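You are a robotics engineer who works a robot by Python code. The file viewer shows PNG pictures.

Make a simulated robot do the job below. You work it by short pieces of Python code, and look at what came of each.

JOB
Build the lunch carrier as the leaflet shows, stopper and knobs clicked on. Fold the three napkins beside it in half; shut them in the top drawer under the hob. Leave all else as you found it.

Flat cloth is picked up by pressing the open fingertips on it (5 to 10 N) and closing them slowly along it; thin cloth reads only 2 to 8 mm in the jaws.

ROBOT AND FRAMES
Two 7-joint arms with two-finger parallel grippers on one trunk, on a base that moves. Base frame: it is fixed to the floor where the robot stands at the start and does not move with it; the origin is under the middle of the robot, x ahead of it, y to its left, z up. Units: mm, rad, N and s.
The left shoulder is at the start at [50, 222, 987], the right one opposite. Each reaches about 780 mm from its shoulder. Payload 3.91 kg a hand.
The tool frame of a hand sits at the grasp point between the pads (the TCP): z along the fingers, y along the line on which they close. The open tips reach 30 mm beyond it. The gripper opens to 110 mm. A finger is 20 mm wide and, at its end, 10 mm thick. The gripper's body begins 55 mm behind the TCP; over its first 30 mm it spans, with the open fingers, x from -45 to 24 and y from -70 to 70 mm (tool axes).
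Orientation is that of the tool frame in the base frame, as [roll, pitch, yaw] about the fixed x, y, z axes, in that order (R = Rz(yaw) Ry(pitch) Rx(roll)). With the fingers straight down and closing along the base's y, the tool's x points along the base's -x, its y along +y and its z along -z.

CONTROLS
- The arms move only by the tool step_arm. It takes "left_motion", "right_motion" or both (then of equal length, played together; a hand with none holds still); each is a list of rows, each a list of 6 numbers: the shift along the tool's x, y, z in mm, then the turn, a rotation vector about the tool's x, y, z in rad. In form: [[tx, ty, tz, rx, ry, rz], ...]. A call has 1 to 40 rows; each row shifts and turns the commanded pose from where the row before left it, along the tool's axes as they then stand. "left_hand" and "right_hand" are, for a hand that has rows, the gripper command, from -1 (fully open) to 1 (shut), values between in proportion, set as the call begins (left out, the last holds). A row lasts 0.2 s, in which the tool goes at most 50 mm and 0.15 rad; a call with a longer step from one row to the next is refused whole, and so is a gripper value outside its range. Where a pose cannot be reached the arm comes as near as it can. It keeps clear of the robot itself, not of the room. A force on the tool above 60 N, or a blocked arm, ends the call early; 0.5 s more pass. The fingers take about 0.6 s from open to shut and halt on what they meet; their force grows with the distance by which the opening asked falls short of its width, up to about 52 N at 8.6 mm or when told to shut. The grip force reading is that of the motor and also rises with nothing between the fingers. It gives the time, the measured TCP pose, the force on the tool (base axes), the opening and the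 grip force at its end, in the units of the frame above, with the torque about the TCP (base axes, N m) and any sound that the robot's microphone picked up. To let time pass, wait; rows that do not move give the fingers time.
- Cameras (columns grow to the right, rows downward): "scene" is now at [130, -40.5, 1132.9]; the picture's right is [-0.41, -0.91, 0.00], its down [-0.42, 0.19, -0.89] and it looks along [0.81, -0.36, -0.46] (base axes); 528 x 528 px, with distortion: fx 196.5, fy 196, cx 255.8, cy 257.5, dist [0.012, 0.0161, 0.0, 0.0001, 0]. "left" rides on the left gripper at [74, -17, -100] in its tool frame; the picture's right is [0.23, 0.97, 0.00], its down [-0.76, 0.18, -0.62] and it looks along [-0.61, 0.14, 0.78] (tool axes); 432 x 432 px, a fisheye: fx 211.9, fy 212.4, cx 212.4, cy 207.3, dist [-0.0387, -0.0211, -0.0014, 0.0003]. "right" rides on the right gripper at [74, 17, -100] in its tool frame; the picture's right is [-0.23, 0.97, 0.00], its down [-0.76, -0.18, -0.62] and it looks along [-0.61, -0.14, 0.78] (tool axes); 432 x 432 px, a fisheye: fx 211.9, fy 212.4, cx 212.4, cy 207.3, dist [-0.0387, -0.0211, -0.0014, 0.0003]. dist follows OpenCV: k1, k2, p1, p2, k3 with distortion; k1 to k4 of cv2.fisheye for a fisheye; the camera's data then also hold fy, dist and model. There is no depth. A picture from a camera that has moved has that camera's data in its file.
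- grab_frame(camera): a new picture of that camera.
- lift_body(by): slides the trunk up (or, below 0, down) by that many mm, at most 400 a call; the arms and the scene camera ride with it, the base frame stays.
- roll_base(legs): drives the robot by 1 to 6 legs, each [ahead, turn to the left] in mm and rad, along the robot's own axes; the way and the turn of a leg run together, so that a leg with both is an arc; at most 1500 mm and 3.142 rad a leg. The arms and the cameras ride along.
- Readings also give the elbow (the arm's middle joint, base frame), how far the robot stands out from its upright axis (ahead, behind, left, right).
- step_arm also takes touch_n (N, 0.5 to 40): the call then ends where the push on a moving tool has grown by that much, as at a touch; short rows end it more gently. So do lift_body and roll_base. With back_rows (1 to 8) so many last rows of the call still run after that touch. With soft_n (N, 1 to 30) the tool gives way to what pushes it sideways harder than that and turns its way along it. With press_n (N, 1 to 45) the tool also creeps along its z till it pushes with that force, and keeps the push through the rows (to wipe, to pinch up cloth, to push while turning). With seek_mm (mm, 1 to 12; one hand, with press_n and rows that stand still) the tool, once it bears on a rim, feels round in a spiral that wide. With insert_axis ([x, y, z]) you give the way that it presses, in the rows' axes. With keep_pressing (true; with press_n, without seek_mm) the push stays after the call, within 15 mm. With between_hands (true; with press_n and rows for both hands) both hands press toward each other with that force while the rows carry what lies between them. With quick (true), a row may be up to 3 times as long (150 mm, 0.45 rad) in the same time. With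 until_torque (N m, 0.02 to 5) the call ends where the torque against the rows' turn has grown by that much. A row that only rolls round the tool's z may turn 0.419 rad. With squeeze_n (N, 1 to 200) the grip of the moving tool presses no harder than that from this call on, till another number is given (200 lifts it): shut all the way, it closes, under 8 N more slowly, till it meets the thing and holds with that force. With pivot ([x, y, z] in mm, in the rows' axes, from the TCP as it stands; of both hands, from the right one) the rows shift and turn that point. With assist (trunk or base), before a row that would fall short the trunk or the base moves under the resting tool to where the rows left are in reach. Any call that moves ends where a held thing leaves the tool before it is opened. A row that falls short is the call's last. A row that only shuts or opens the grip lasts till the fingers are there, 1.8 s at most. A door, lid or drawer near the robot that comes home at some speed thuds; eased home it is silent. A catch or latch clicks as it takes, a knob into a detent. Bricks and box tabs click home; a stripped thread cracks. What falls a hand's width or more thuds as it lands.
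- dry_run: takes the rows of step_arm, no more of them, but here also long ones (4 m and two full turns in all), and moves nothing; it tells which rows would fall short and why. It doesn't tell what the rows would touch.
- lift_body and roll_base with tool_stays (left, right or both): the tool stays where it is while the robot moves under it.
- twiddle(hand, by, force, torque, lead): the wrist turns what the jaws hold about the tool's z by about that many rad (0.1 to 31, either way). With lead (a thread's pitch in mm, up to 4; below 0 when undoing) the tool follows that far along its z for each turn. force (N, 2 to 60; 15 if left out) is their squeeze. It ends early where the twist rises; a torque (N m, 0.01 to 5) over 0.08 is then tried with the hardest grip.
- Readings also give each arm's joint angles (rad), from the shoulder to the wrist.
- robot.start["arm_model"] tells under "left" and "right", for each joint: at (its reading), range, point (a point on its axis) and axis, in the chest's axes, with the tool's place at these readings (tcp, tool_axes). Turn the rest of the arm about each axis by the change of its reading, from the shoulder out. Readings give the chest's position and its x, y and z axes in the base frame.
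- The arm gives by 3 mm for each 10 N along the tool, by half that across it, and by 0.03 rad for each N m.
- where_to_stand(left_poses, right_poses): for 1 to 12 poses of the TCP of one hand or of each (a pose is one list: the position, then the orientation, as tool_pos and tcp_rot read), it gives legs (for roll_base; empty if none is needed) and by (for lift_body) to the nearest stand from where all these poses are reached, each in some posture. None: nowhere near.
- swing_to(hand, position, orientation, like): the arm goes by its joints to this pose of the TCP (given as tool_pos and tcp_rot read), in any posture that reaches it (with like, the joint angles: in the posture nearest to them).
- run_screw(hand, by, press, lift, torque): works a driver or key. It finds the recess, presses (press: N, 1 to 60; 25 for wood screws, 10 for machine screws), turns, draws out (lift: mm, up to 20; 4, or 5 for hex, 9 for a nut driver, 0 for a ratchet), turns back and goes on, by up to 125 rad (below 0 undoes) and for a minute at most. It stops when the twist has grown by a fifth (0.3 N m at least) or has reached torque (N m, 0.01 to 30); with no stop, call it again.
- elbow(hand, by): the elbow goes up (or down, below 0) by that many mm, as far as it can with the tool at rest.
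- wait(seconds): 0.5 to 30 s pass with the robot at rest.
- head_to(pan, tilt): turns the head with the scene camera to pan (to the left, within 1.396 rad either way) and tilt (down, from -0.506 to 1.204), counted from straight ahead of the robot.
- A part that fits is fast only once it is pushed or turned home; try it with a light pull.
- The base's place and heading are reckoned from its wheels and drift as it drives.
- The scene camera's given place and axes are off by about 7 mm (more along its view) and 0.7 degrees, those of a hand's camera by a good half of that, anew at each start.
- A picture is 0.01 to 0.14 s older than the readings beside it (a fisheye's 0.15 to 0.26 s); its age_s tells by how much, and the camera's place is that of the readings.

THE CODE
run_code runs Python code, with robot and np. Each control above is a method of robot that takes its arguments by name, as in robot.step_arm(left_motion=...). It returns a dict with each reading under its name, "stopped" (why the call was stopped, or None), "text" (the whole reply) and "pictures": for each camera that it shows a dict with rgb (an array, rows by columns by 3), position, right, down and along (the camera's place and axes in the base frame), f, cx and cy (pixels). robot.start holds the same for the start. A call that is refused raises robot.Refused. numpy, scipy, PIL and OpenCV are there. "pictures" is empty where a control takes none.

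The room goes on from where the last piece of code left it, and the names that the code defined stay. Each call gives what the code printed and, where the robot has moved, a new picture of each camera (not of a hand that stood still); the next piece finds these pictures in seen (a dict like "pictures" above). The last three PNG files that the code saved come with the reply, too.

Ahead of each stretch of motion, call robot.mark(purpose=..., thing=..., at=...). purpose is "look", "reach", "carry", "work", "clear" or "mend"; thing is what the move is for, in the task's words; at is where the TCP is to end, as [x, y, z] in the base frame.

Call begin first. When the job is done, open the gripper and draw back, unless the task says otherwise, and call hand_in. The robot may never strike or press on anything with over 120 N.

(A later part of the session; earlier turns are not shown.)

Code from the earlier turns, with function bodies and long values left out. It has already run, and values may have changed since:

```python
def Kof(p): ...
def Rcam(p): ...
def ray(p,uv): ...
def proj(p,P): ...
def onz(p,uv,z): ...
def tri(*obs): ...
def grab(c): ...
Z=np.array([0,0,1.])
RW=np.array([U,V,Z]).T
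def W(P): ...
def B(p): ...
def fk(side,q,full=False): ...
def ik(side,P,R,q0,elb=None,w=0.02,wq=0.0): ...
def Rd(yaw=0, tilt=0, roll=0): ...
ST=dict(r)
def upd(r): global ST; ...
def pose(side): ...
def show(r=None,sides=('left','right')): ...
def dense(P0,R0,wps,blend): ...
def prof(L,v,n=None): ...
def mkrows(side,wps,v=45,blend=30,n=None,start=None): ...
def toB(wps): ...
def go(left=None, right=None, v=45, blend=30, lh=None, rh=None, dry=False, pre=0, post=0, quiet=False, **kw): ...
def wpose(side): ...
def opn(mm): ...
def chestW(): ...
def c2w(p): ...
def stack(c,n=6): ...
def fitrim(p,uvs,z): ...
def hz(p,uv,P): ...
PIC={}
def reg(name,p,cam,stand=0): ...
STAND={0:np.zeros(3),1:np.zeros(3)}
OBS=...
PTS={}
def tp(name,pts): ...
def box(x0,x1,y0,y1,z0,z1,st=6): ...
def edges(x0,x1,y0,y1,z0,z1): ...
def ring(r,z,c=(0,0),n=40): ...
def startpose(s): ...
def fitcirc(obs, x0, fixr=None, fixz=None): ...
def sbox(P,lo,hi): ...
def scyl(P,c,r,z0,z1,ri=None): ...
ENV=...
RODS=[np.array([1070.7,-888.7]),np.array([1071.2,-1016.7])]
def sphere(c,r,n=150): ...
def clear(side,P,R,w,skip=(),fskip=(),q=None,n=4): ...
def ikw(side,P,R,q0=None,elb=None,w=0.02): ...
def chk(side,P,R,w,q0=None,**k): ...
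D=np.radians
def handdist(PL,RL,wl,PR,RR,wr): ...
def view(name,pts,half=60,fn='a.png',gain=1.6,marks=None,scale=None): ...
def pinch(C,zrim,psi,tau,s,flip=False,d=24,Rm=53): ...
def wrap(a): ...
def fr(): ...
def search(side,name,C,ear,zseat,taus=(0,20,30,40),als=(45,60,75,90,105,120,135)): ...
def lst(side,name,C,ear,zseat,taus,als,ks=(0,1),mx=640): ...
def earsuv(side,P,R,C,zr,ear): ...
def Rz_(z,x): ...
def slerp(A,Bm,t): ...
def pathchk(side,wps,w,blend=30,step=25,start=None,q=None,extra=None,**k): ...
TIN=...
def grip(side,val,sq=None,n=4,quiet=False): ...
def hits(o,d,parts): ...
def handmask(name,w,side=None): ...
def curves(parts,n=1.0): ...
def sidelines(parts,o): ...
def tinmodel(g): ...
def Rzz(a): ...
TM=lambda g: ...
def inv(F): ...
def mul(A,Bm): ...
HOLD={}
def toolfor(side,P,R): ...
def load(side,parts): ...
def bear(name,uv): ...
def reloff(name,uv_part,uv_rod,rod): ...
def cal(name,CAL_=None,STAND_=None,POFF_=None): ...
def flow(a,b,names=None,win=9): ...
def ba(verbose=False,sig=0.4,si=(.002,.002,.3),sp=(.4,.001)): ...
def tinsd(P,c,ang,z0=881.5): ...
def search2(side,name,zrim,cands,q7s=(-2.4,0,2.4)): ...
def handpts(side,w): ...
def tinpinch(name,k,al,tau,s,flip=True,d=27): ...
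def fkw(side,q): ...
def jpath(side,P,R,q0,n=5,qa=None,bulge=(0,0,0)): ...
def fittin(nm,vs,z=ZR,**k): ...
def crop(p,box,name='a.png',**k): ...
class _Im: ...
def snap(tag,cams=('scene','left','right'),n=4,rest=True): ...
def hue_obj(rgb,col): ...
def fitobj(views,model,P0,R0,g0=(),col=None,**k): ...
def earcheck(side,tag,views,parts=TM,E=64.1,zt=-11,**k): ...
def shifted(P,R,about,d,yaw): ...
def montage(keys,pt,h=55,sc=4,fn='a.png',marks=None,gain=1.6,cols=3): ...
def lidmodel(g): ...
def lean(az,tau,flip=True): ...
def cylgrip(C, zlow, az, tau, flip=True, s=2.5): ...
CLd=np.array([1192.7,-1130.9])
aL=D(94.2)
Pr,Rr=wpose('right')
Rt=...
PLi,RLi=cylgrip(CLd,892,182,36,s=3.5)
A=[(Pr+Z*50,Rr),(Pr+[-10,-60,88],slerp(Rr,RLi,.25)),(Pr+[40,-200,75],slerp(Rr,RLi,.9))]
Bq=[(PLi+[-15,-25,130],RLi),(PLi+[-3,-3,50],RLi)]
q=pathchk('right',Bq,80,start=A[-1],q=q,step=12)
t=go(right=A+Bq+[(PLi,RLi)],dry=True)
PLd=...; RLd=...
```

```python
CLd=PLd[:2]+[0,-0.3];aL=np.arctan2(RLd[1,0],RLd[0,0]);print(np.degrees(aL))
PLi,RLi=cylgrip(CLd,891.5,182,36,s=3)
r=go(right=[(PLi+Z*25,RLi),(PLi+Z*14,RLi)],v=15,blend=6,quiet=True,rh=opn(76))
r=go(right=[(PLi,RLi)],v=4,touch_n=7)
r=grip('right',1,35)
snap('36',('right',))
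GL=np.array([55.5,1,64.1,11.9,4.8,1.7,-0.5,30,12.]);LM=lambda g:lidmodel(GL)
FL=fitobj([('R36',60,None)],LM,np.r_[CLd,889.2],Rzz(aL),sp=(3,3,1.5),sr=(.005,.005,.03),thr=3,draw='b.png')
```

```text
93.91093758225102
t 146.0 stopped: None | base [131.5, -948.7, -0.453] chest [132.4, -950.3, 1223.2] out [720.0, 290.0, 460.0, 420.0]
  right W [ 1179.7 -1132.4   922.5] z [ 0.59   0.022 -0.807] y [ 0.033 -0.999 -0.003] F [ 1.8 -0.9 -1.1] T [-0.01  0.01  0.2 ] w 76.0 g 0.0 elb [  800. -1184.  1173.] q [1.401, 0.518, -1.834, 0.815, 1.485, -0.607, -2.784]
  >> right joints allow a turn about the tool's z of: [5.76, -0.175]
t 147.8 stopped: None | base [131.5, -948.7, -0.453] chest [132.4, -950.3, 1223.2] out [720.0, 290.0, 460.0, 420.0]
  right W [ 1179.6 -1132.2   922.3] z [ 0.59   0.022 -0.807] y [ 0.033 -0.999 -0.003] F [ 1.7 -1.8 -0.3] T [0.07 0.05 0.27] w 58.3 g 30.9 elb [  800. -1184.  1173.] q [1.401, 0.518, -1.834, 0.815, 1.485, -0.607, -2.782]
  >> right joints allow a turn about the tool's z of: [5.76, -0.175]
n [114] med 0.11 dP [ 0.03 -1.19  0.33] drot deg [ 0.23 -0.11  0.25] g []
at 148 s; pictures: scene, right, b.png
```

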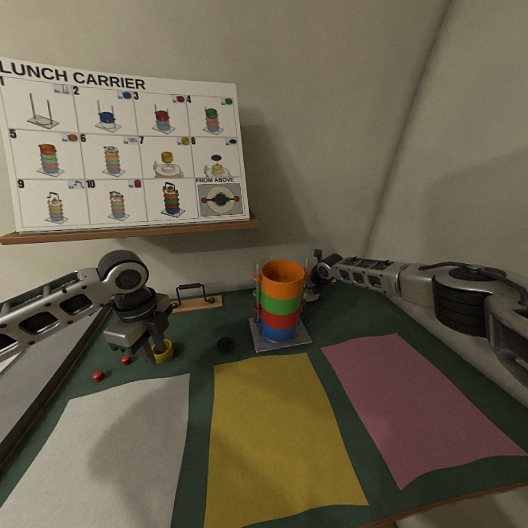

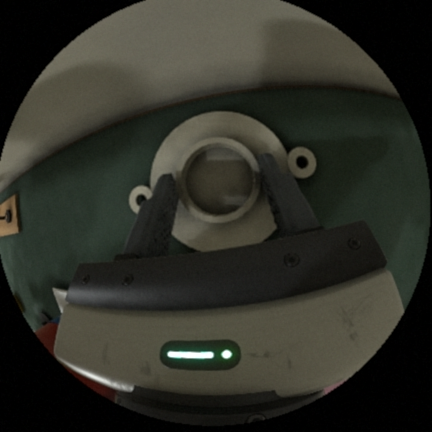

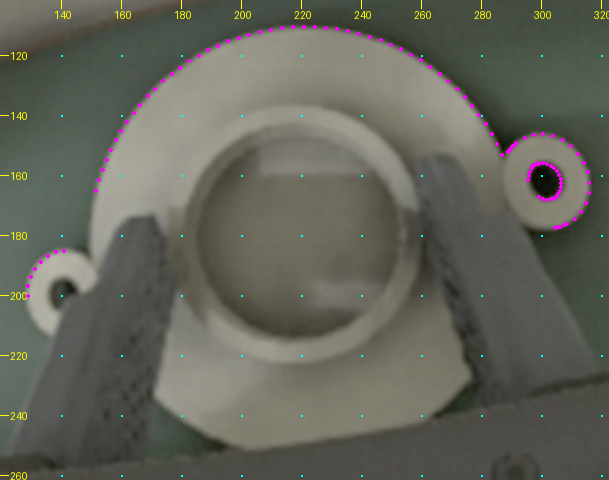

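```python
HOLD['right']=mul(inv(PIC['R36']['tool']),FL[:2])
ba(['tL','tR'])
RODS[0]=np.array([1039.3,-916.2]);RODS[1]=np.array([1039.0,-1044.2]);c,fa=fr()
Pr,Rr=wpose('right');Ph,Rh=toolfor('right',np.r_[c,1137],Rzz(fa))
Rt=[(Pr+[-5,-4,80],Rr),(Pr+[-30,-15,275],Rh),(Ph+[10,-30,32],Rh),(Ph+Z*22,Rh),(Ph,Rh)]
q=pathchk('right',Rt,60,blend=15,skip=('lid','table'),extra=load('right',[(0,0,55.5,0,-8,0),(64,0,12,5,-3,2),(-64,0,12,5,-3,2)]),step=10)
t=go(right=Rt,dry=True,blend=15)
```

```text
cost 89.2 rms 0.26 [('L10', 'gL', array([1.4, 0.4]))]
scene [-4.8 -2.  -0.  -4.8  2.1 10.6] +- [1.3 1.6 1.6 2.9 1.9 1.5]
left [ -2.3   1.2   3.2 -11.6   5.4  -2.9] +- [0.5 0.6 0.8 2.1 2.  1.4]
right [-1.5  0.1  2.6 -3.1 -4.9 -0.2] +- [0.6 0.6 0.7 2.1 2.2 1.4]
tL [1040.4 -916.1 1127.2]; tR [ 1040.5 -1044.2  1127.1]
right len 515 ikerr 0 qend [ 2.03  0.66 -1.82  1.82  1.34 -1.27 -1.92] limit margin [0.9  0.92 0.72 0.69 1.33 0.71 0.22] elb [  759. -1218.  1329.] 
    [((4.5, 1.0), ('load', 'rodL')), ((4.9, 1.0), ('load', 'rodR')), ((10.0, 0.0), ('load', 'back')), ((21.7, 1.0), ('fing', 'rodL')), ((24.2, 1.0), ('fing', 'rodR'))]
dry 13 every row is in reach
at 148 s; pictures: scene
```

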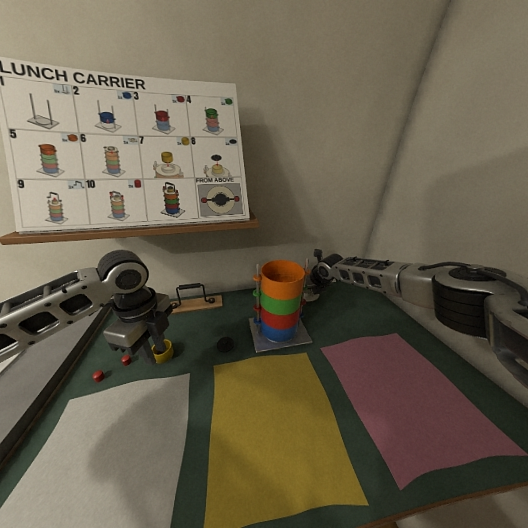

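```python
FL=fitobj([('R36',60,None)],LM,np.r_[CLd,889.2],Rzz(aL),sp=(3,3,1.5),sr=(.005,.005,.03),thr=3)
HOLD['right']=mul(inv(PIC['R36']['tool']),FL[:2])
RODS[0]=PTS['tL'][:2].copy();RODS[1]=PTS['tR'][:2].copy();c,fa=fr()
Ph,Rh=toolfor('right',np.r_[c,1135],Rzz(fa))
Rt=[(Pr+[-5,-4,80],Rr),(Pr+[-30,-15,280],Rh),(Ph+[10,-30,36],Rh),(Ph+Z*22,Rh)]
robot.mark(purpose='carry',thing='lid onto the rods',at=[float(x) for x in B(Ph-Z*28)])
r=go(right=Rt,blend=15,v=38,quiet=True)
r=go(right=[(Ph,Rh)],v=10)
snap('37',('right','scene'))
Pt,Rt_=earcheck('right','37',[('R37',60,None)],parts=LM,zt=1.7)
T=np.array([np.r_[RODS[0],1127.2],np.r_[RODS[1],1127.2]])
view('R37',T[0],24,'b.png',marks=T,gain=1.5,scale=14);view('R37',T[1],24,'c.png',marks=T,gain=1.5,scale=14)
```

```text
n [113] med 0.1 dP [ 0.77 -0.88 -0.58] drot deg [ 0.27 -0.1   0.27] g []
t 152.8 stopped: None | base [131.5, -948.7, -0.453] chest [132.5, -950.4, 1224.8] out [560.0, 290.0, 460.0, 450.0]
  right W [1026.1 -978.6 1168.9] z [ 0.596 -0.025 -0.803] y [-0.042 -0.999  0.   ] F [ 4.4 -1.7 -1.5] T [0.13 0.45 0.2 ] w 58.3 g 30.5 elb [  758. -1217.  1334.] q [2.049, 0.654, -1.848, 1.831, 1.342, -1.244, -1.911]
  >> right joints allow a turn about the tool's z of: [5.061, -1.047]
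n [114] med 0.11 dP [ 0.15 -0.13 -0.43] drot deg [ 0.25 -0.27  0.01] g []
pos [1040.1 -980.3 1135.1] tilt [ 0.002 -0.003  1.   ] ears-rods [[-0.2, -0.1], [-0.6, -0.2]] z [1137.  1136.6]
at 153 s; pictures: scene, right, a.png, b.png, c.png
```

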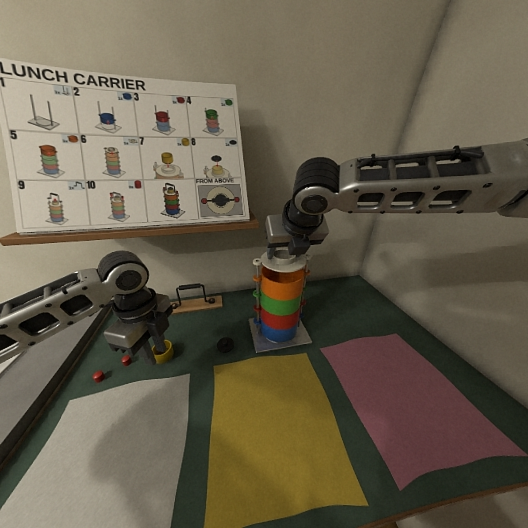

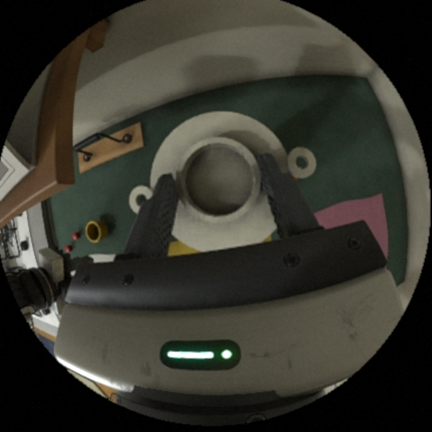

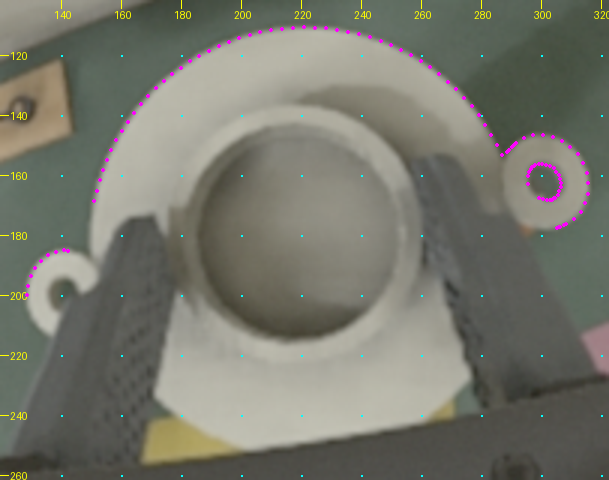

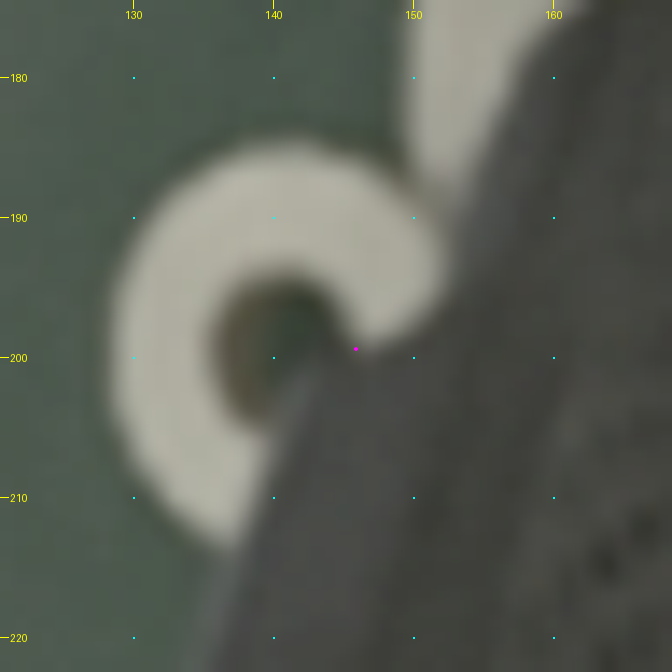

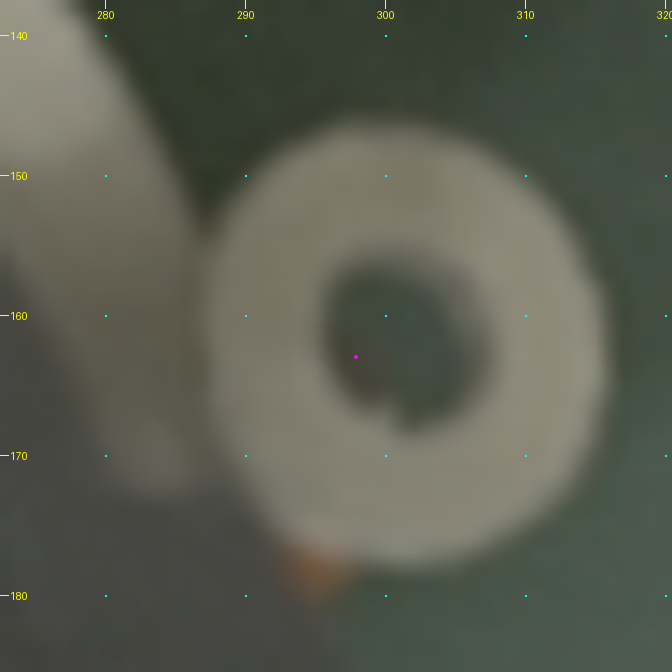

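```python
P,R=wpose('right')
r=go(right=[(P+[0,0.1,-38],R)],v=4,touch_n=8)
F=mul(wpose('right'),HOLD['right']);print(F[0])
snap('38',('right','scene'),3)
crop(PIC['R38'],(110,95,340,260),'a.png',gain=1.5);view('S38',T,28,'c.png',gain=1.7)
```

```text
t 156.4 stopped: stopped in row 12 (right hand): the force on the tool changed by as much as was asked; the commanded pose now lies on the row's line, as far along as the tool got | base [131.6, -948.7, -0.453] chest [132.4, -950.2, 1224.7] out [560.0, 290.0, 460.0, 460.0]
  right W [1026.4 -979.1 1138. ] z [ 0.604 -0.022 -0.797] y [-0.041 -0.999 -0.003] F [ 1.7 -1.8 -0.9] T [0.03 0.11 0.14] w 58.3 g 30.5 elb [  762. -1220.  1320.] q [1.99, 0.665, -1.874, 1.866, 1.251, -1.206, -1.854]
  >> right joints allow a turn about the tool's z of: [5.061, -1.222]
  >> stopped in row 12 (right hand): the force on the tool changed by as much as was asked; the commanded pose now lies on the row's line, as far along as the tool got
[1040.529 -980.456 1104.559]
at 157 s; pictures: scene, right, a.png, c.png
```

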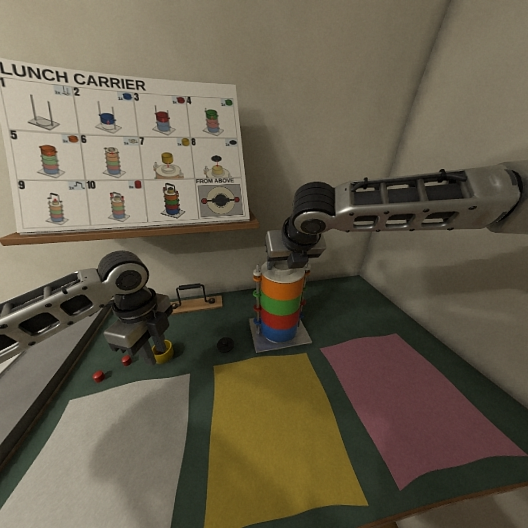

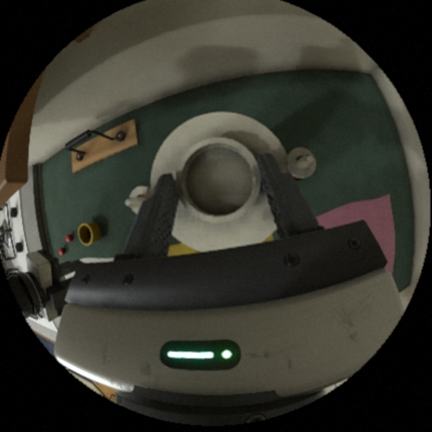

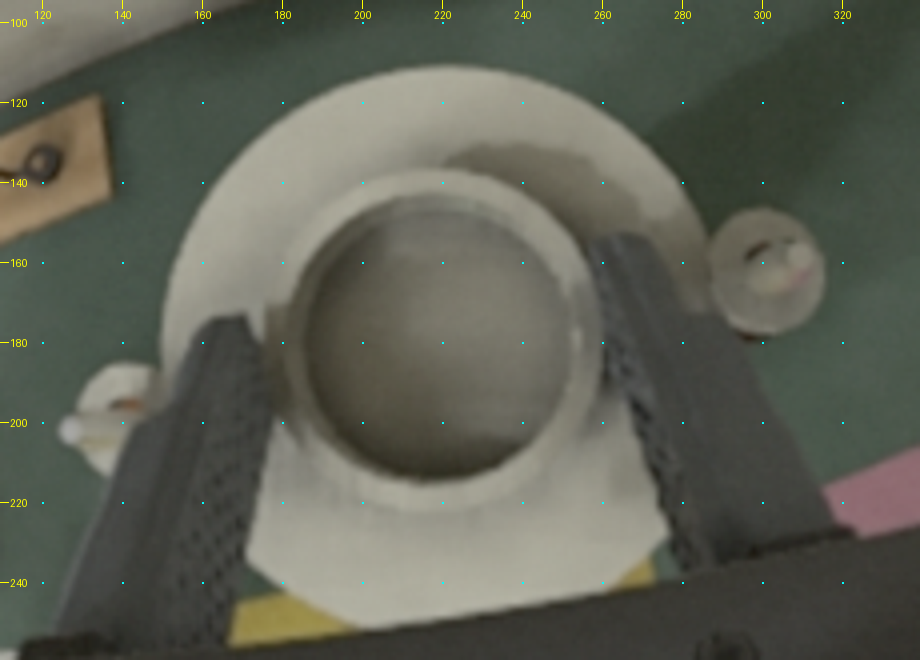

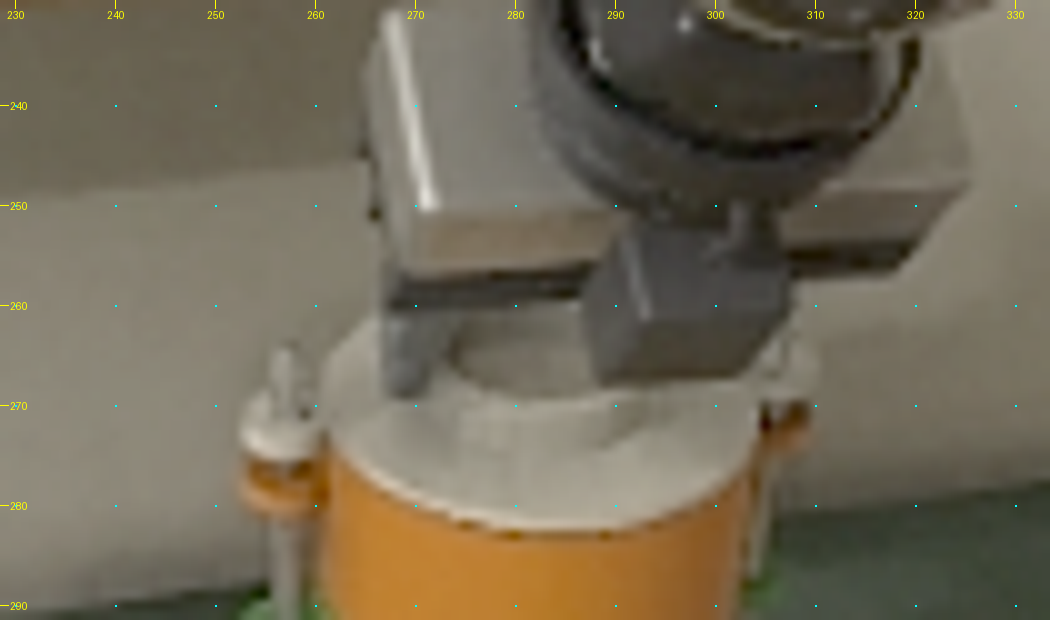

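```python
OBS['R38']=dict(tL=(126.7,202),tR=(309,158.5))
ENV['lid']=lambda P:np.minimum(scyl(P,fr()[0],55.5,1100,1106),scyl(P,fr()[0],30,1100,1117))
ENV['cup']=lambda P:scyl(P,(1024.9,-653.2),25,882,914)
Pr,Rr=wpose('right')
RQ,th=lean(270,48,flip=False)
PQ=np.r_[RODS[1],908]+th*3.0-30*RQ[:,2]
A=[(Pr+Z*45,Rr),(Pr+[-35,-130,50],slerp(Rr,RQ,.3))]
Bq=[(np.array([1025,-1160,1060.]),slerp(Rr,RQ,.8)),(PQ+[0,-45,25],RQ)]
q=pathchk('right',A,72,blend=15,step=10);q=pathchk('right',Bq+[(PQ,RQ)],30,start=A[-1],q=q,step=10)
q=pathchk('right',[(PQ+[0,-62,0],RQ)],30,start=(PQ,RQ),q=q,step=10,skip=('blue','rodR','plate','red'))
t=go(right=A+Bq+[(PQ,RQ),(PQ+[0,-62,0],RQ)],dry=True)
print(clear('right',PQ,RQ,30,n=6))
```

```text
right len 246 ikerr 0 qend [ 2.07  0.98 -1.77  1.66  1.77 -1.43 -2.  ] limit margin [0.9  1.06 0.69 0.65 1.1  0.58 1.  ] elb [  694. -1285.  1308.] 
    [((2.0, 0.0), ('fing', 'lid')), ((5.7, 0.0), ('fing', 'orange')), ((12.2, 0.0), ('fing', 'rodL')), ((14.4, 0.0), ('fing', 'rodR')), ((21.8, 0.08), ('body', 'leaflet'))]
right len 519 ikerr 0 qend [ 1.31  0.67 -1.73  0.82  2.53 -1.24 -1.78] limit margin [0.9  1.07 0.78 0.74 0.33 0.56 1.  ] elb [  771. -1221.  1159.] 
    [((7.4, 1.0), ('fing', 'blue')), ((10.6, 1.0), ('fing', 'plate')), ((11.0, 1.0), ('fing', 'rodR')), ((18.6, 1.0), ('fing', 'table')), ((46.5, 0.91), ('fing', 'red'))]
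right len 63 ikerr 0 qend [ 1.29  0.64 -1.71  0.55  2.56 -1.44 -1.93] limit margin [1.66 1.04 0.84 0.51 0.31 0.57 1.07] elb [  775. -1214.  1152.] 
    [((18.6, 0.0), ('fing', 'table')), ((36.0, 0.0), ('cam', 'table')), ((43.9, 0.0), ('body', 'green')), ((65.0, 0.0), ('body', 'table'))]
dry 20 every row is in reach
[(7.4, 'fing', 'blue'), (10.6, 'fing', 'plate'), (11.0, 'fing', 'rodR'), (18.6, 'fing', 'table'), (25.7, 'body', 'red'), (29.2, 'fing', 'red')]
at 157 s; pictures: scene
```

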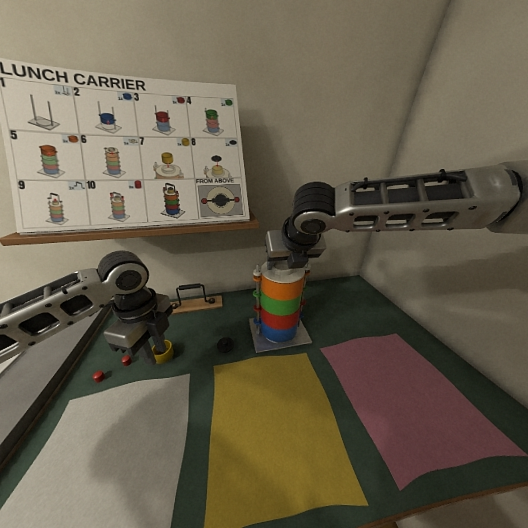

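```python
PQ=np.r_[RODS[1],908]+th*1.0-30*RQ[:,2]
Bq=[(np.array([1025,-1160,1060.]),slerp(Rr,RQ,.8)),(PQ+[0,-40,20],RQ)]
robot.mark(purpose='reach',thing='lunch carrier (foot of its right rod)',at=[float(x) for x in B(PQ)])
r=go(right=A,rh=opn(72),pre=3,blend=15,v=38,quiet=True)
r=go(right=Bq,rh=opn(28),v=42)
snap('39',('right','scene'))
M=np.vstack([np.c_[np.tile(RODS[1],(12,1)),np.linspace(889,1000,12)],ring(55,902,c,80)])
crop(PIC['R39'],(100,60,340,260),'a.png',gain=1.7,marks=proj(cal('R39'),M));view('S39',T,28,'c.png',gain=1.7)
```

```text
t 163.0 stopped: None | base [131.5, -948.7, -0.453] chest [132.3, -950.3, 1225.0] out [610.0, 290.0, 460.0, 460.0]
  right W [ 1040.  -1108.5   948. ] z [ 0.     0.74  -0.673] y [-1.     0.003  0.002] F [ 0.8 -3.4 -0.4] T [ 0.17 -0.39  0.  ] w 28.4 g 0.0 elb [  765. -1229.  1162.] q [1.307, 0.709, -1.632, 0.752, 2.459, -1.365, -1.794]
  >> right joints allow a turn about the tool's z of: [4.887, -1.222]
at 164 s; pictures: scene, right, a.png, c.png
```

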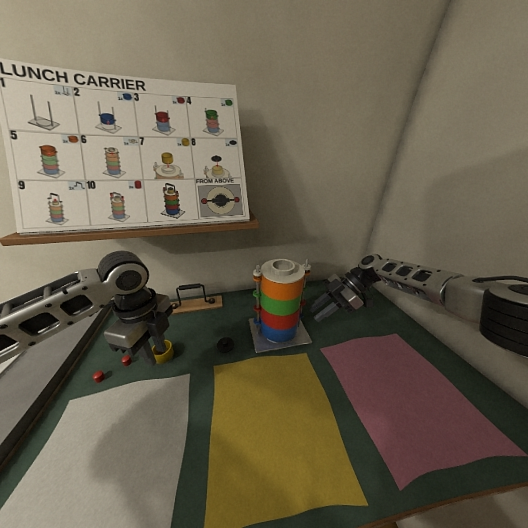

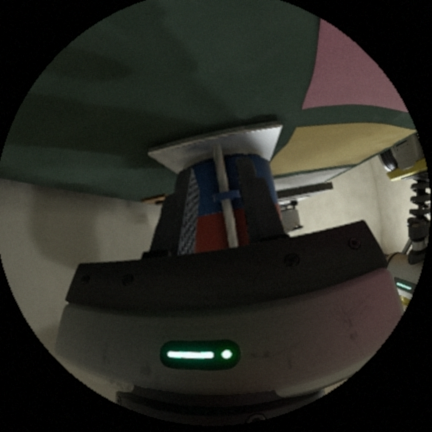

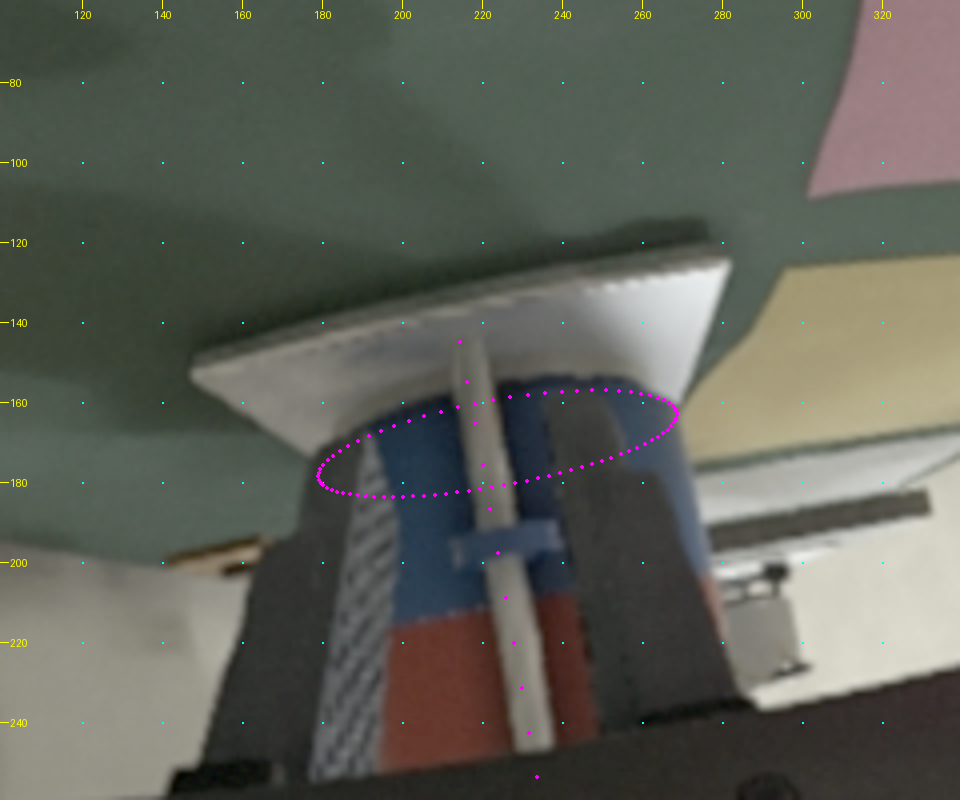

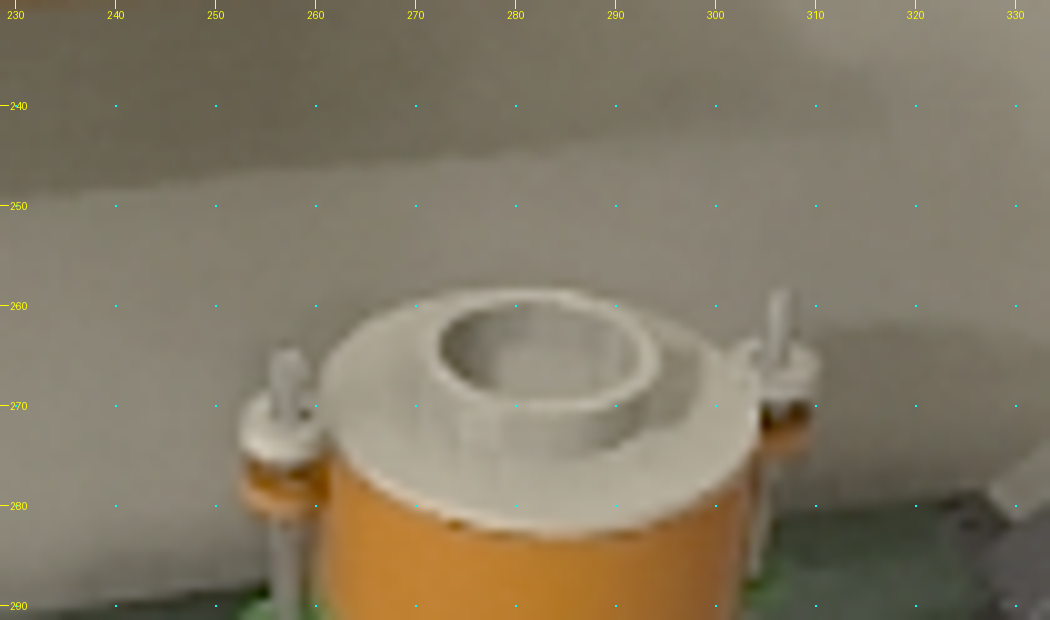

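```python
PQ=PQ+[-1.2,0,0]
r=go(right=[(PQ,RQ)],v=5,touch_n=7)
r=grip('right',1,45)
if 6<ST['right_gripper_width']<10:
    robot.mark(purpose='carry',thing='lunch carrier, clear of the shelf',at=[float(x) for x in B(PQ+[2,-62,0])])
    P,R=wpose('right')
    r=go(right=[(P+[2,-63,0],R)],v=6,touch_n=28)
    snap('40',('right','scene'))
```

```text
t 166.0 stopped: None | base [131.5, -948.7, -0.453] chest [132.4, -950.3, 1225.0] out [610.0, 290.0, 460.0, 450.0]
  right W [ 1039.6 -1067.2   928.5] z [ 0.002  0.744 -0.668] y [-1.     0.001 -0.001] F [ 1.1 -3.9 -0.3] T [-0.06 -0.38  0.04] w 28.4 g 0.1 elb [  767. -1223.  1150.] q [1.264, 0.679, -1.613, 0.84, 2.436, -1.257, -1.745]
  >> right joints allow a turn about the tool's z of: [4.887, -1.222]
t 167.8 stopped: None | base [131.5, -948.7, -0.453] chest [132.4, -950.3, 1225.0] out [610.0, 290.0, 460.0, 450.0]
  right W [ 1039.9 -1067.1   928.5] z [ 0.002  0.744 -0.668] y [-1.     0.001 -0.001] F [ 0.7 -3.6  0.3] T [-0.07 -0.41 -0.01] w 7.5 g 45.4 elb [  767. -1223.  1150.] q [1.262, 0.679, -1.611, 0.838, 2.436, -1.257, -1.745]
  >> right joints allow a turn about the tool's z of: [4.887, -1.222]
t 170.9 stopped: None | base [131.5, -948.6, -0.453] chest [132.9, -948.8, 1225.0] out [610.0, 290.0, 470.0, 480.0]
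  right W [ 1041.4 -1121.3   928.2] z [-0.007  0.751 -0.66 ] y [-1.    -0.009  0.   ] F [-1.   9.   0.6] T [ 0.13 -0.07  0.1 ] w 7.5 g 45.9 elb [  774. -1211.  1143.] q [1.239, 0.63, -1.555, 0.55, 2.433, -1.459, -1.901]
  >> right joints allow a turn about the tool's z of: [4.887, -1.047]
at 171 s; pictures: scene, right
```

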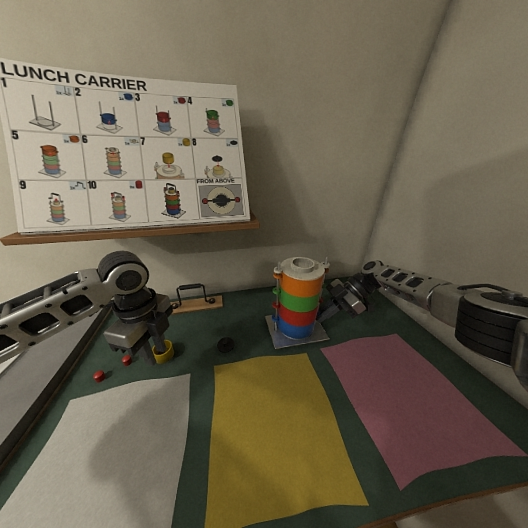

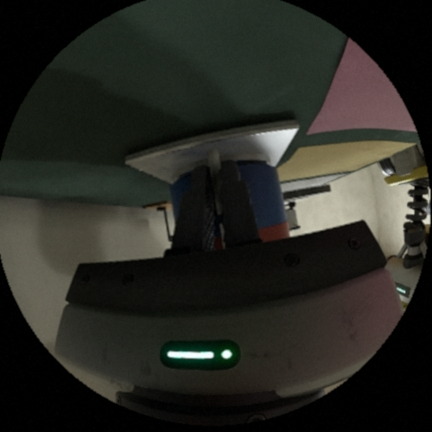

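```python
P,R=wpose('right')
r=go(right=[(P+[0,-8,0],R)],v=5,touch_n=20)
snap('41',('scene',))
dv=wpose('right')[0][:2]-np.array([1039.9,-1067.1]);print(dv)
T2=np.array([np.r_[RODS[0]+dv,1127.2],np.r_[RODS[1]+dv,1127.2]])
M=np.vstack([T2]+[PTS[k]+np.r_[dv,0] for k in('qFL','qFR','qBL')])
crop(PIC['S41'],(255,245,355,360),'a.png',gain=1.6,marks=proj(cal('S41'),M))
crop(PIC['R40'],(370,130,432,320),'b.png',gain=1.8,scale=6)
```

```text
t 172.2 stopped: None | base [131.5, -948.7, -0.453] chest [132.9, -949.2, 1225.0] out [610.0, 290.0, 460.0, 490.0]
  right W [ 1041.7 -1130.6   928.2] z [-0.005  0.751 -0.66 ] y [-1.    -0.008 -0.001] F [-0.5  7.5  0.4] T [ 0.1  -0.13 -0.13] w 7.5 g 46.1 elb [  776. -1207.  1143.] q [1.239, 0.614, -1.548, 0.489, 2.429, -1.494, -1.929]
  >> right joints allow a turn about the tool's z of: [4.887, -1.047]
[  1.794 -63.465]
at 173 s; pictures: scene, right, a.png, b.png
```

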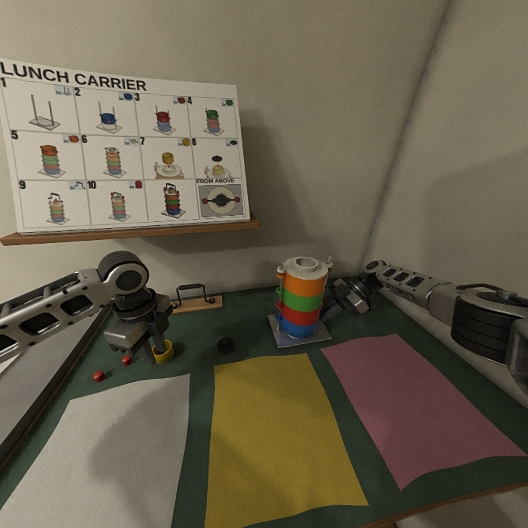

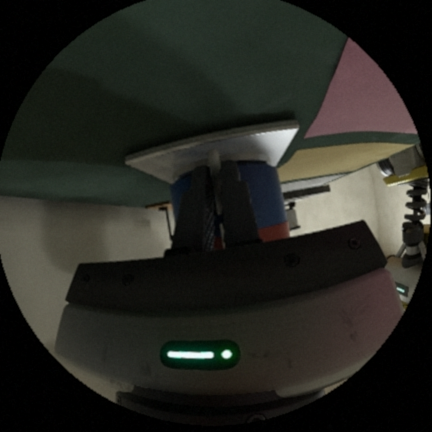

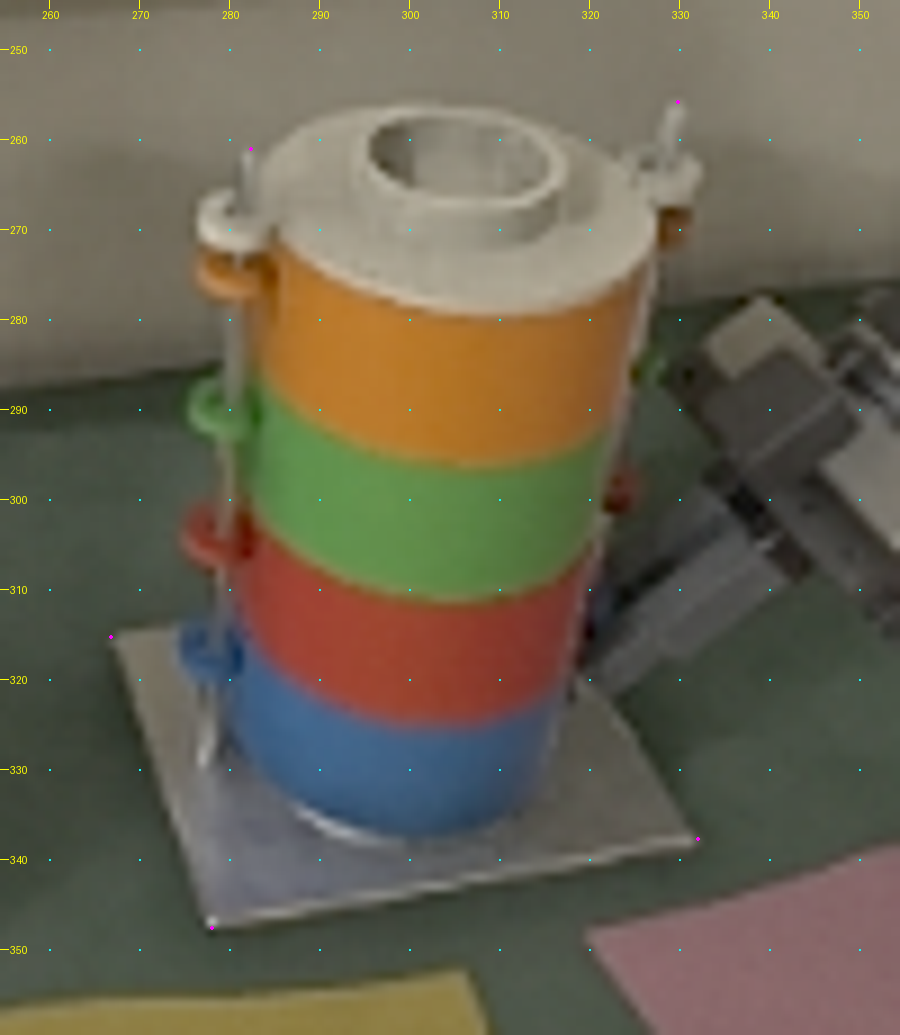

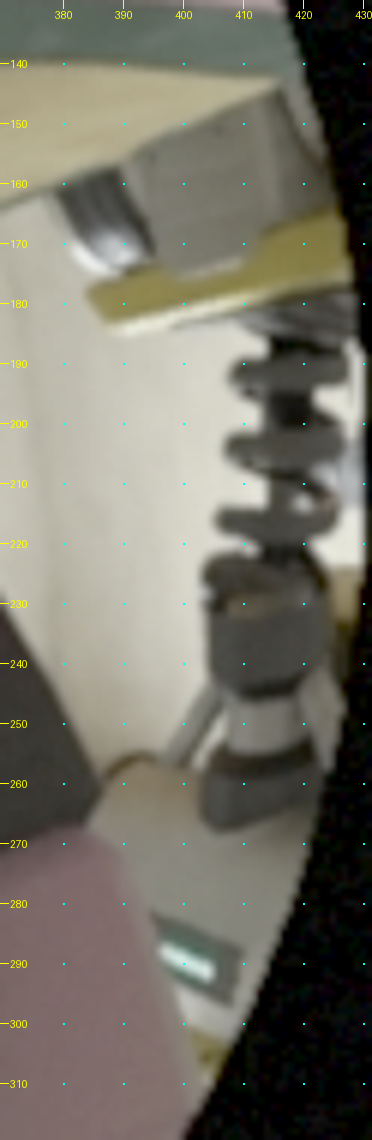

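```python
RODS[0]=T2[0,:2]+[-.8,.3];RODS[1]=T2[1,:2]+[-.8,.3];c,fa=fr()
for nm,z0 in(('blue',898),('red',948.3),('green',998.3),('orange',1048.3)): TIN[nm]=(c,fa,z0)
ENV['plate']=lambda P:sbox(P,(977,-1126,881),(1103,-960,890))
p=cal('R40')
for uv in((384,178),(378,161),(390,175),(415,143)):
    d=ray(p,uv);print(uv,[(v,(p['position']+d*(v-p['position'][1])/d[1]).round()) for v in(-650,-700,-800,-900)])
def trystand(u,v,th,fn,z=1224):
    sv=(list(ST['chest position']),list(ST['chest axes']))
    ST['chest position']=list(B([u,v,z]));ST['chest axes']=(RW@Rzz(th)).T.tolist()
    try: fn()
    finally: ST['chest position'],ST['chest axes']=sv
def tests():
    q=np.array([1.2,.3,-1.2,1.4,1.2,-1.7,1.5]);Rk=Rz_([0,0,-1],[0,-1,0])
    for P,R in(([996,-516,915],Rk),([1025,-565,915],Rk),(np.r_[RODS[0],1175],Rk),(np.r_[RODS[1],1175],Rk),(np.r_[RODS[1],1140],Rk)):
        q=chk('left',np.array(P,float),R,18,q,skip=('k1','k2','rodL','rodR','table','cup','stopper'),n=2)
for st in((490,-870,-.55),(495,-900,-.5),(490,-880,-.62)):
    print(st);trystand(*st,tests)
```

```text
(384, 178) [(-650, array([ 511., -650.,  910.])), (-700, array([ 554., -700.,  912.])), (-800, array([ 641., -800.,  917.])), (-900, array([ 728., -900.,  922.]))]
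(378, 161) [(-650, array([ 522., -650.,  849.])), (-700, array([ 564., -700.,  857.])), (-800, array([ 649., -800.,  872.])), (-900, array([ 734., -900.,  887.]))]
(390, 175) [(-650, array([ 472., -650.,  904.])), (-700, array([ 519., -700.,  906.])), (-800, array([ 612., -800.,  912.])), (-900, array([ 705., -900.,  918.]))]
(415, 143) [(-650, array([ 202., -650.,  788.])), (-700, array([ 272., -700.,  801.])), (-800, array([ 411., -800.,  826.])), (-900, array([ 549., -900.,  851.]))]
(490, -870, -0.55)
left [ 996. -516.  915.] ik 0.0 0.0 [-0.2   0.68  0.79  1.71  0.68 -1.99  1.59] elb [ 726. -522. 1003.] [(64.2, 'elbow', 'counter'), (66.0, 'fing', 'counter')]
left [1025. -565.  915.] ik 0.0 0.0 [-0.06  0.7   0.61  1.69  0.66 -1.99  1.72] elb [ 756. -538. 1003.] [(57.6, 'wrist', 'shelf'), (67.4, 'fore', 'shelf')]
left [1041. -979. 1175.] ik 0.0 0.0 [ 1.64  0.52 -1.19  1.25  1.49 -1.99  2.84] elb [ 945. -733. 1250.] [(15.2, 'body', 'shelf'), (33.3, 'elbow', 'shelf')]
left [ 1042. -1107.  1175.] ik 0.0 0.0 [ 1.76 -0.01 -1.28  0.48  1.4  -1.87  2.61] elb [ 885. -879. 1284.] [(37.4, 'fing', 'lid'), (42.7, 'fing', 'orange')]
left [ 1042. -1107.  1140.] ik 0.0 0.0 [ 1.68  0.04 -1.28  0.6   1.39 -1.82  2.67] elb [ 898. -867. 1261.] [(4.0, 'fing', 'lid'), (7.7, 'fing', 'orange')]
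(495, -900, -0.5)
left [ 996. -516.  915.] ik 0.0 0.0 [-0.16  0.71  0.77  1.65  0.67 -1.97  1.53] elb [ 725. -540. 1007.] [(66.0, 'fing', 'counter'), (66.1, 'wrist', 'shelf')]
left [1025. -565.  915.] ik 0.0 0.0 [-0.01  0.7   0.6   1.63  0.63 -1.99  1.63] elb [ 755. -560. 1004.] [(57.6, 'wrist', 'shelf'), (67.4, 'fore', 'shelf')]
left [1041. -979. 1175.] ik 0.0 0.0 [ 1.64  0.54 -1.19  1.31  1.52 -1.99  2.83] elb [ 943. -734. 1249.] [(15.2, 'body', 'shelf'), (34.1, 'fore', 'leaflet')]
left [ 1042. -1107.  1175.] ik 0.0 0.0 [ 1.73  0.06 -1.27  0.68  1.43 -1.89  2.69] elb [ 903. -870. 1277.] [(37.4, 'fing', 'lid'), (42.7, 'fing', 'orange')]
left [ 1042. -1107.  1140.] ik 0.0 0.0 [ 1.66  0.1  -1.28  0.77  1.42 -1.84  2.73] elb [ 911. -861. 1256.] [(4.0, 'fing', 'lid'), (7.7, 'fing', 'orange')]
(490, -880, -0.62)
left [ 996. -516.  915.] ik 0.0 0.0 [ 1.17  1.93 -1.73  1.71  1.65 -1.02  1.93] elb [ 759. -449. 1255.] [(60.0, 'fore', 'leaflet'), (66.0, 'fing', 'counter')]
left [1025. -565.  915.] ik 0.0 0.0 [ 1.18  1.81 -1.68  1.7   1.6  -1.08  2.07] elb [ 792. -461. 1241.] [(51.4, 'fore', 'leaflet'), (57.6, 'wrist', 'shelf')]
left [1041. -979. 1175.] ik 0.0 0.0 [ 1.88  0.71 -1.58  1.37  1.76 -1.8   2.88] elb [ 949. -715. 1295.] [(15.2, 'body', 'shelf'), (34.2, 'body', 'leaflet')]
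left [ 1042. -1107.  1175.] ik 0.0 0.0 [ 1.84  0.23 -1.6   0.79  1.73 -1.78  2.76] elb [ 919. -854. 1302.] [(37.4, 'fing', 'lid'), (42.7, 'fing', 'orange')]
left [ 1042. -1107.  1140.] ik 0.0 0.0 [ 1.79  0.27 -1.61  0.87  1.72 -1.72  2.8 ] elb [ 927. -846. 1285.] [(4.0, 'fing', 'lid'), (7.7, 'fing', 'orange')]
at 173 s; pictures: none, as the robot has not moved
```

```python
Pr,Rr=wpose('right');cW,Rc=chestW()
PK=cW+Rc@np.array([410,-170,-140.]);RK=Rc@Rd(0.45,0.85)
qk,ep,er,e=ikw('right',PK,RK,np.array([.6,.6,-.3,2.2,.7,-1.8,.5]),elb=c2w([150,-330,-230]));print(qk.round(2),ep,er,e,fk('right',qk,True)[2][3])
A=[(Pr+[0,-35,25],Rr),(Pr+[-60,-50,110],Rr)]
qa=pathchk('right',A,28,blend=15,step=10)
Bq=jpath('right',PK,RK,qk,n=4,qa=qa)
pathchk('right',Bq,28,start=A[-1],q=qa,step=15)
print(handdist(*wpose('left'),22,PK,RK,28));go(right=A+Bq,dry=True)
```

```text
[ 0.33  0.42 -0.13  2.47  0.63 -1.76  0.19] 0.0 0.0 [  645. -1164.   974.] [ 157.704 -340.242 -251.888]
right len 151 ikerr 0 qend [ 1.42  1.04 -1.54  1.05  2.41 -1.52 -1.69] limit margin [1.55 1.   1.01 0.33 0.43 0.4  1.03] elb [  698. -1294.  1201.] 
    [((4.7, 0.0), ('fing', 'blue')), ((10.0, 0.0), ('fing', 'rodR')), ((10.9, 0.0), ('fing', 'plate')), ((18.9, 0.0), ('fing', 'table')), ((24.6, 0.6), ('fing', 'red'))]
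right len 643 ikerr 0 qend [ 1.59  1.23 -1.66  2.46  0.82 -0.97  1.02] limit margin [1.32 1.29 0.79 0.05 0.46 0.49 1.31] elb [  648. -1320.  1226.] 
    [((-26.1, 0.26), ('body', 'orange')), ((-22.7, 0.26), ('body', 'green')), ((3.1, 0.28), ('body', 'lid')), ((4.2, 0.19), ('body', 'rodR')), ((10.0, 0.23), ('body', 'red'))]
252.8
dry 19 every row is in reach
at 173 s; pictures: scene
```

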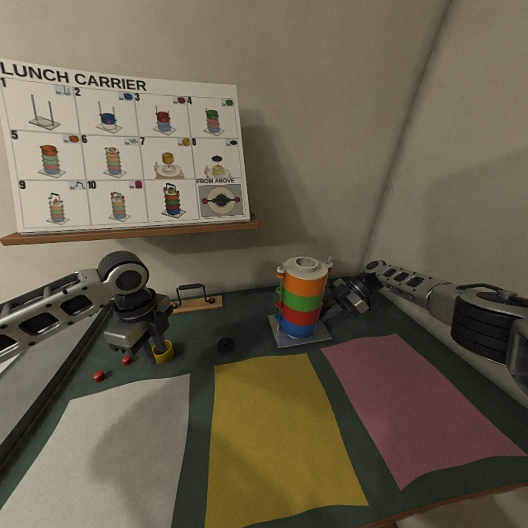

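```python
PK=cW+Rc@np.array([425,-185,-130.]);RK=Rc@Rd(0.45,0.8)
A=[(Pr+[0,-35,25],Rr),(Pr+[-80,-50,90],Rr),(np.array([900,-1110,1070.]),slerp(Rr,RK,.7)),(PK,RK)]
pathchk('right',A,28,blend=25,step=10)
t=go(right=A,dry=True)
if 'every' in t:
    robot.mark(purpose='clear',thing='lunch carrier',at=[float(x) for x in B(PK)])
    r=go(right=A,rh=opn(28),pre=2,blend=25,v=42)
    r=upd(robot.elbow(hand='right',by=float(995-ST['right_elbow'][2])));show(r,['right'])
    print(fk('right',np.array(ST['right_joint angles']),True)[2][3])
```

```text
right len 538 ikerr 0 qend [ 1.51  1.24 -1.49  2.39  1.   -1.01  0.85] limit margin [1.46 0.99 1.   0.13 0.43 0.43 1.04] elb [  645. -1321.  1220.] 
    [((4.7, 0.0), ('fing', 'blue')), ((10.0, 0.0), ('fing', 'rodR')), ((10.9, 0.0), ('fing', 'plate')), ((18.9, 0.0), ('fing', 'table')), ((23.8, 0.74), ('elbow', 'side'))]
dry 14 every row is in reach
t 177.7 stopped: None | base [131.5, -948.7, -0.453] chest [132.4, -950.3, 1225.3] out [510.0, 290.0, 460.0, 560.0]
  right W [  919.2 -1025.1  1094.9] z [ 0.665  0.272 -0.696] y [-0.389  0.921 -0.011] F [ 3.4 -3.3 -0.6] T [0.12 0.02 0.46] w 28.4 g 0.1 elb [  642. -1322.  1220.] q [1.515, 1.253, -1.503, 2.388, 0.99, -1.011, 0.853]
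  >> right joints allow a turn about the tool's z of: [2.269, -4.189]
t 180.4 stopped: None | base [131.5, -948.7, -0.453] chest [132.3, -950.4, 1225.5] out [510.0, 290.0, 460.0, 430.0]
  right W [  919.1 -1025.   1094.5] z [ 0.664  0.273 -0.696] y [-0.39   0.921 -0.011] F [ 2.8 -2.8 -0.2] T [0.13 0.01 0.37] w 28.4 g 0.1 elb [  662. -1188.   995.] q [0.424, 0.501, -0.12, 2.388, 0.733, -1.778, 0.218]
[ 175.927 -363.058 -230.831]
at 180 s; pictures: scene, right
```

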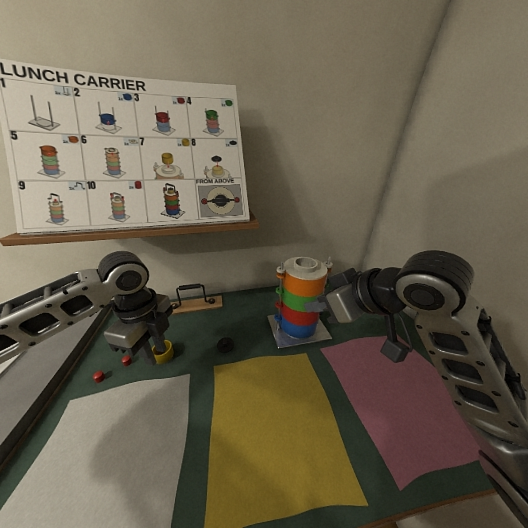

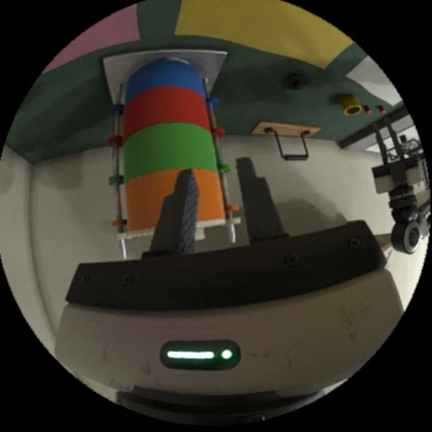

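```python
snap('42')
robot.mark(purpose='reach',thing='cup',at=[float(x) for x in B([1025,-653,925])])
r=upd(robot.roll_base(legs=[[-136,0],[0,-0.49],[143,0]],tool_stays='left'));show(r);print(chestW())
r=upd(robot.head_to(pan=0.38,tilt=0.5))
snap('43',rest=False)
for k in('S43','L43','R43'): PIC[k]['stand']=2
STAND[2]=np.zeros(3)
M=np.array([PTS[k] for k in('wBL','wBR','yBL','yBR','kBL','kBR','k1','k2','cup','stop','hL','hR')]+[np.r_[RODS[0],1127.2],np.r_[RODS[1],1127.2]])
crop(PIC['S43'],(60,220,420,420),'a.png',gain=1.5,scale=4,marks=proj(cal('S43'),M))
crop(PIC['L43'],(140,0,432,260),'b.png',gain=1.7,scale=4,marks=proj(cal('L43'),M))
```

```text
t 191.5 stopped: None | base [92.3, -1005.8, -0.939] chest [92.9, -1005.0, 1225.0] out [460.0, 290.0, 580.0, 430.0]
  left W [ 957.3 -669.3  998.7] z [ 0.001 -0.006 -1.   ] y [ 0.895 -0.446  0.004] F [ 2.4 -0.8  0.6] T [ 0.17  0.36 -0.1 ] w 21.8 g 0.1 elb [ 777. -452. 1253.] q [0.86, 1.735, -1.065, 2.124, 1.562, -1.34, -1.089]
  right W [  760.1 -1261.9  1094.3] z [ 0.71  -0.068 -0.701] y [ 0.088  0.996 -0.007] F [ 1.9 -4.  -0.6] T [0.14 0.03 0.32] w 28.4 g 0.1 elb [  457. -1288.   996.] q [0.431, 0.506, -0.126, 2.384, 0.74, -1.782, 0.23]
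(array([ 487.571, -883.702, 1225.   ]), array([[ 0.864,  0.504,  0.   ],
       [-0.504,  0.864, -0.   ],
       [-0.   ,  0.   ,  1.   ]]))
at 193 s; pictures: scene, right, a.png, b.png
```

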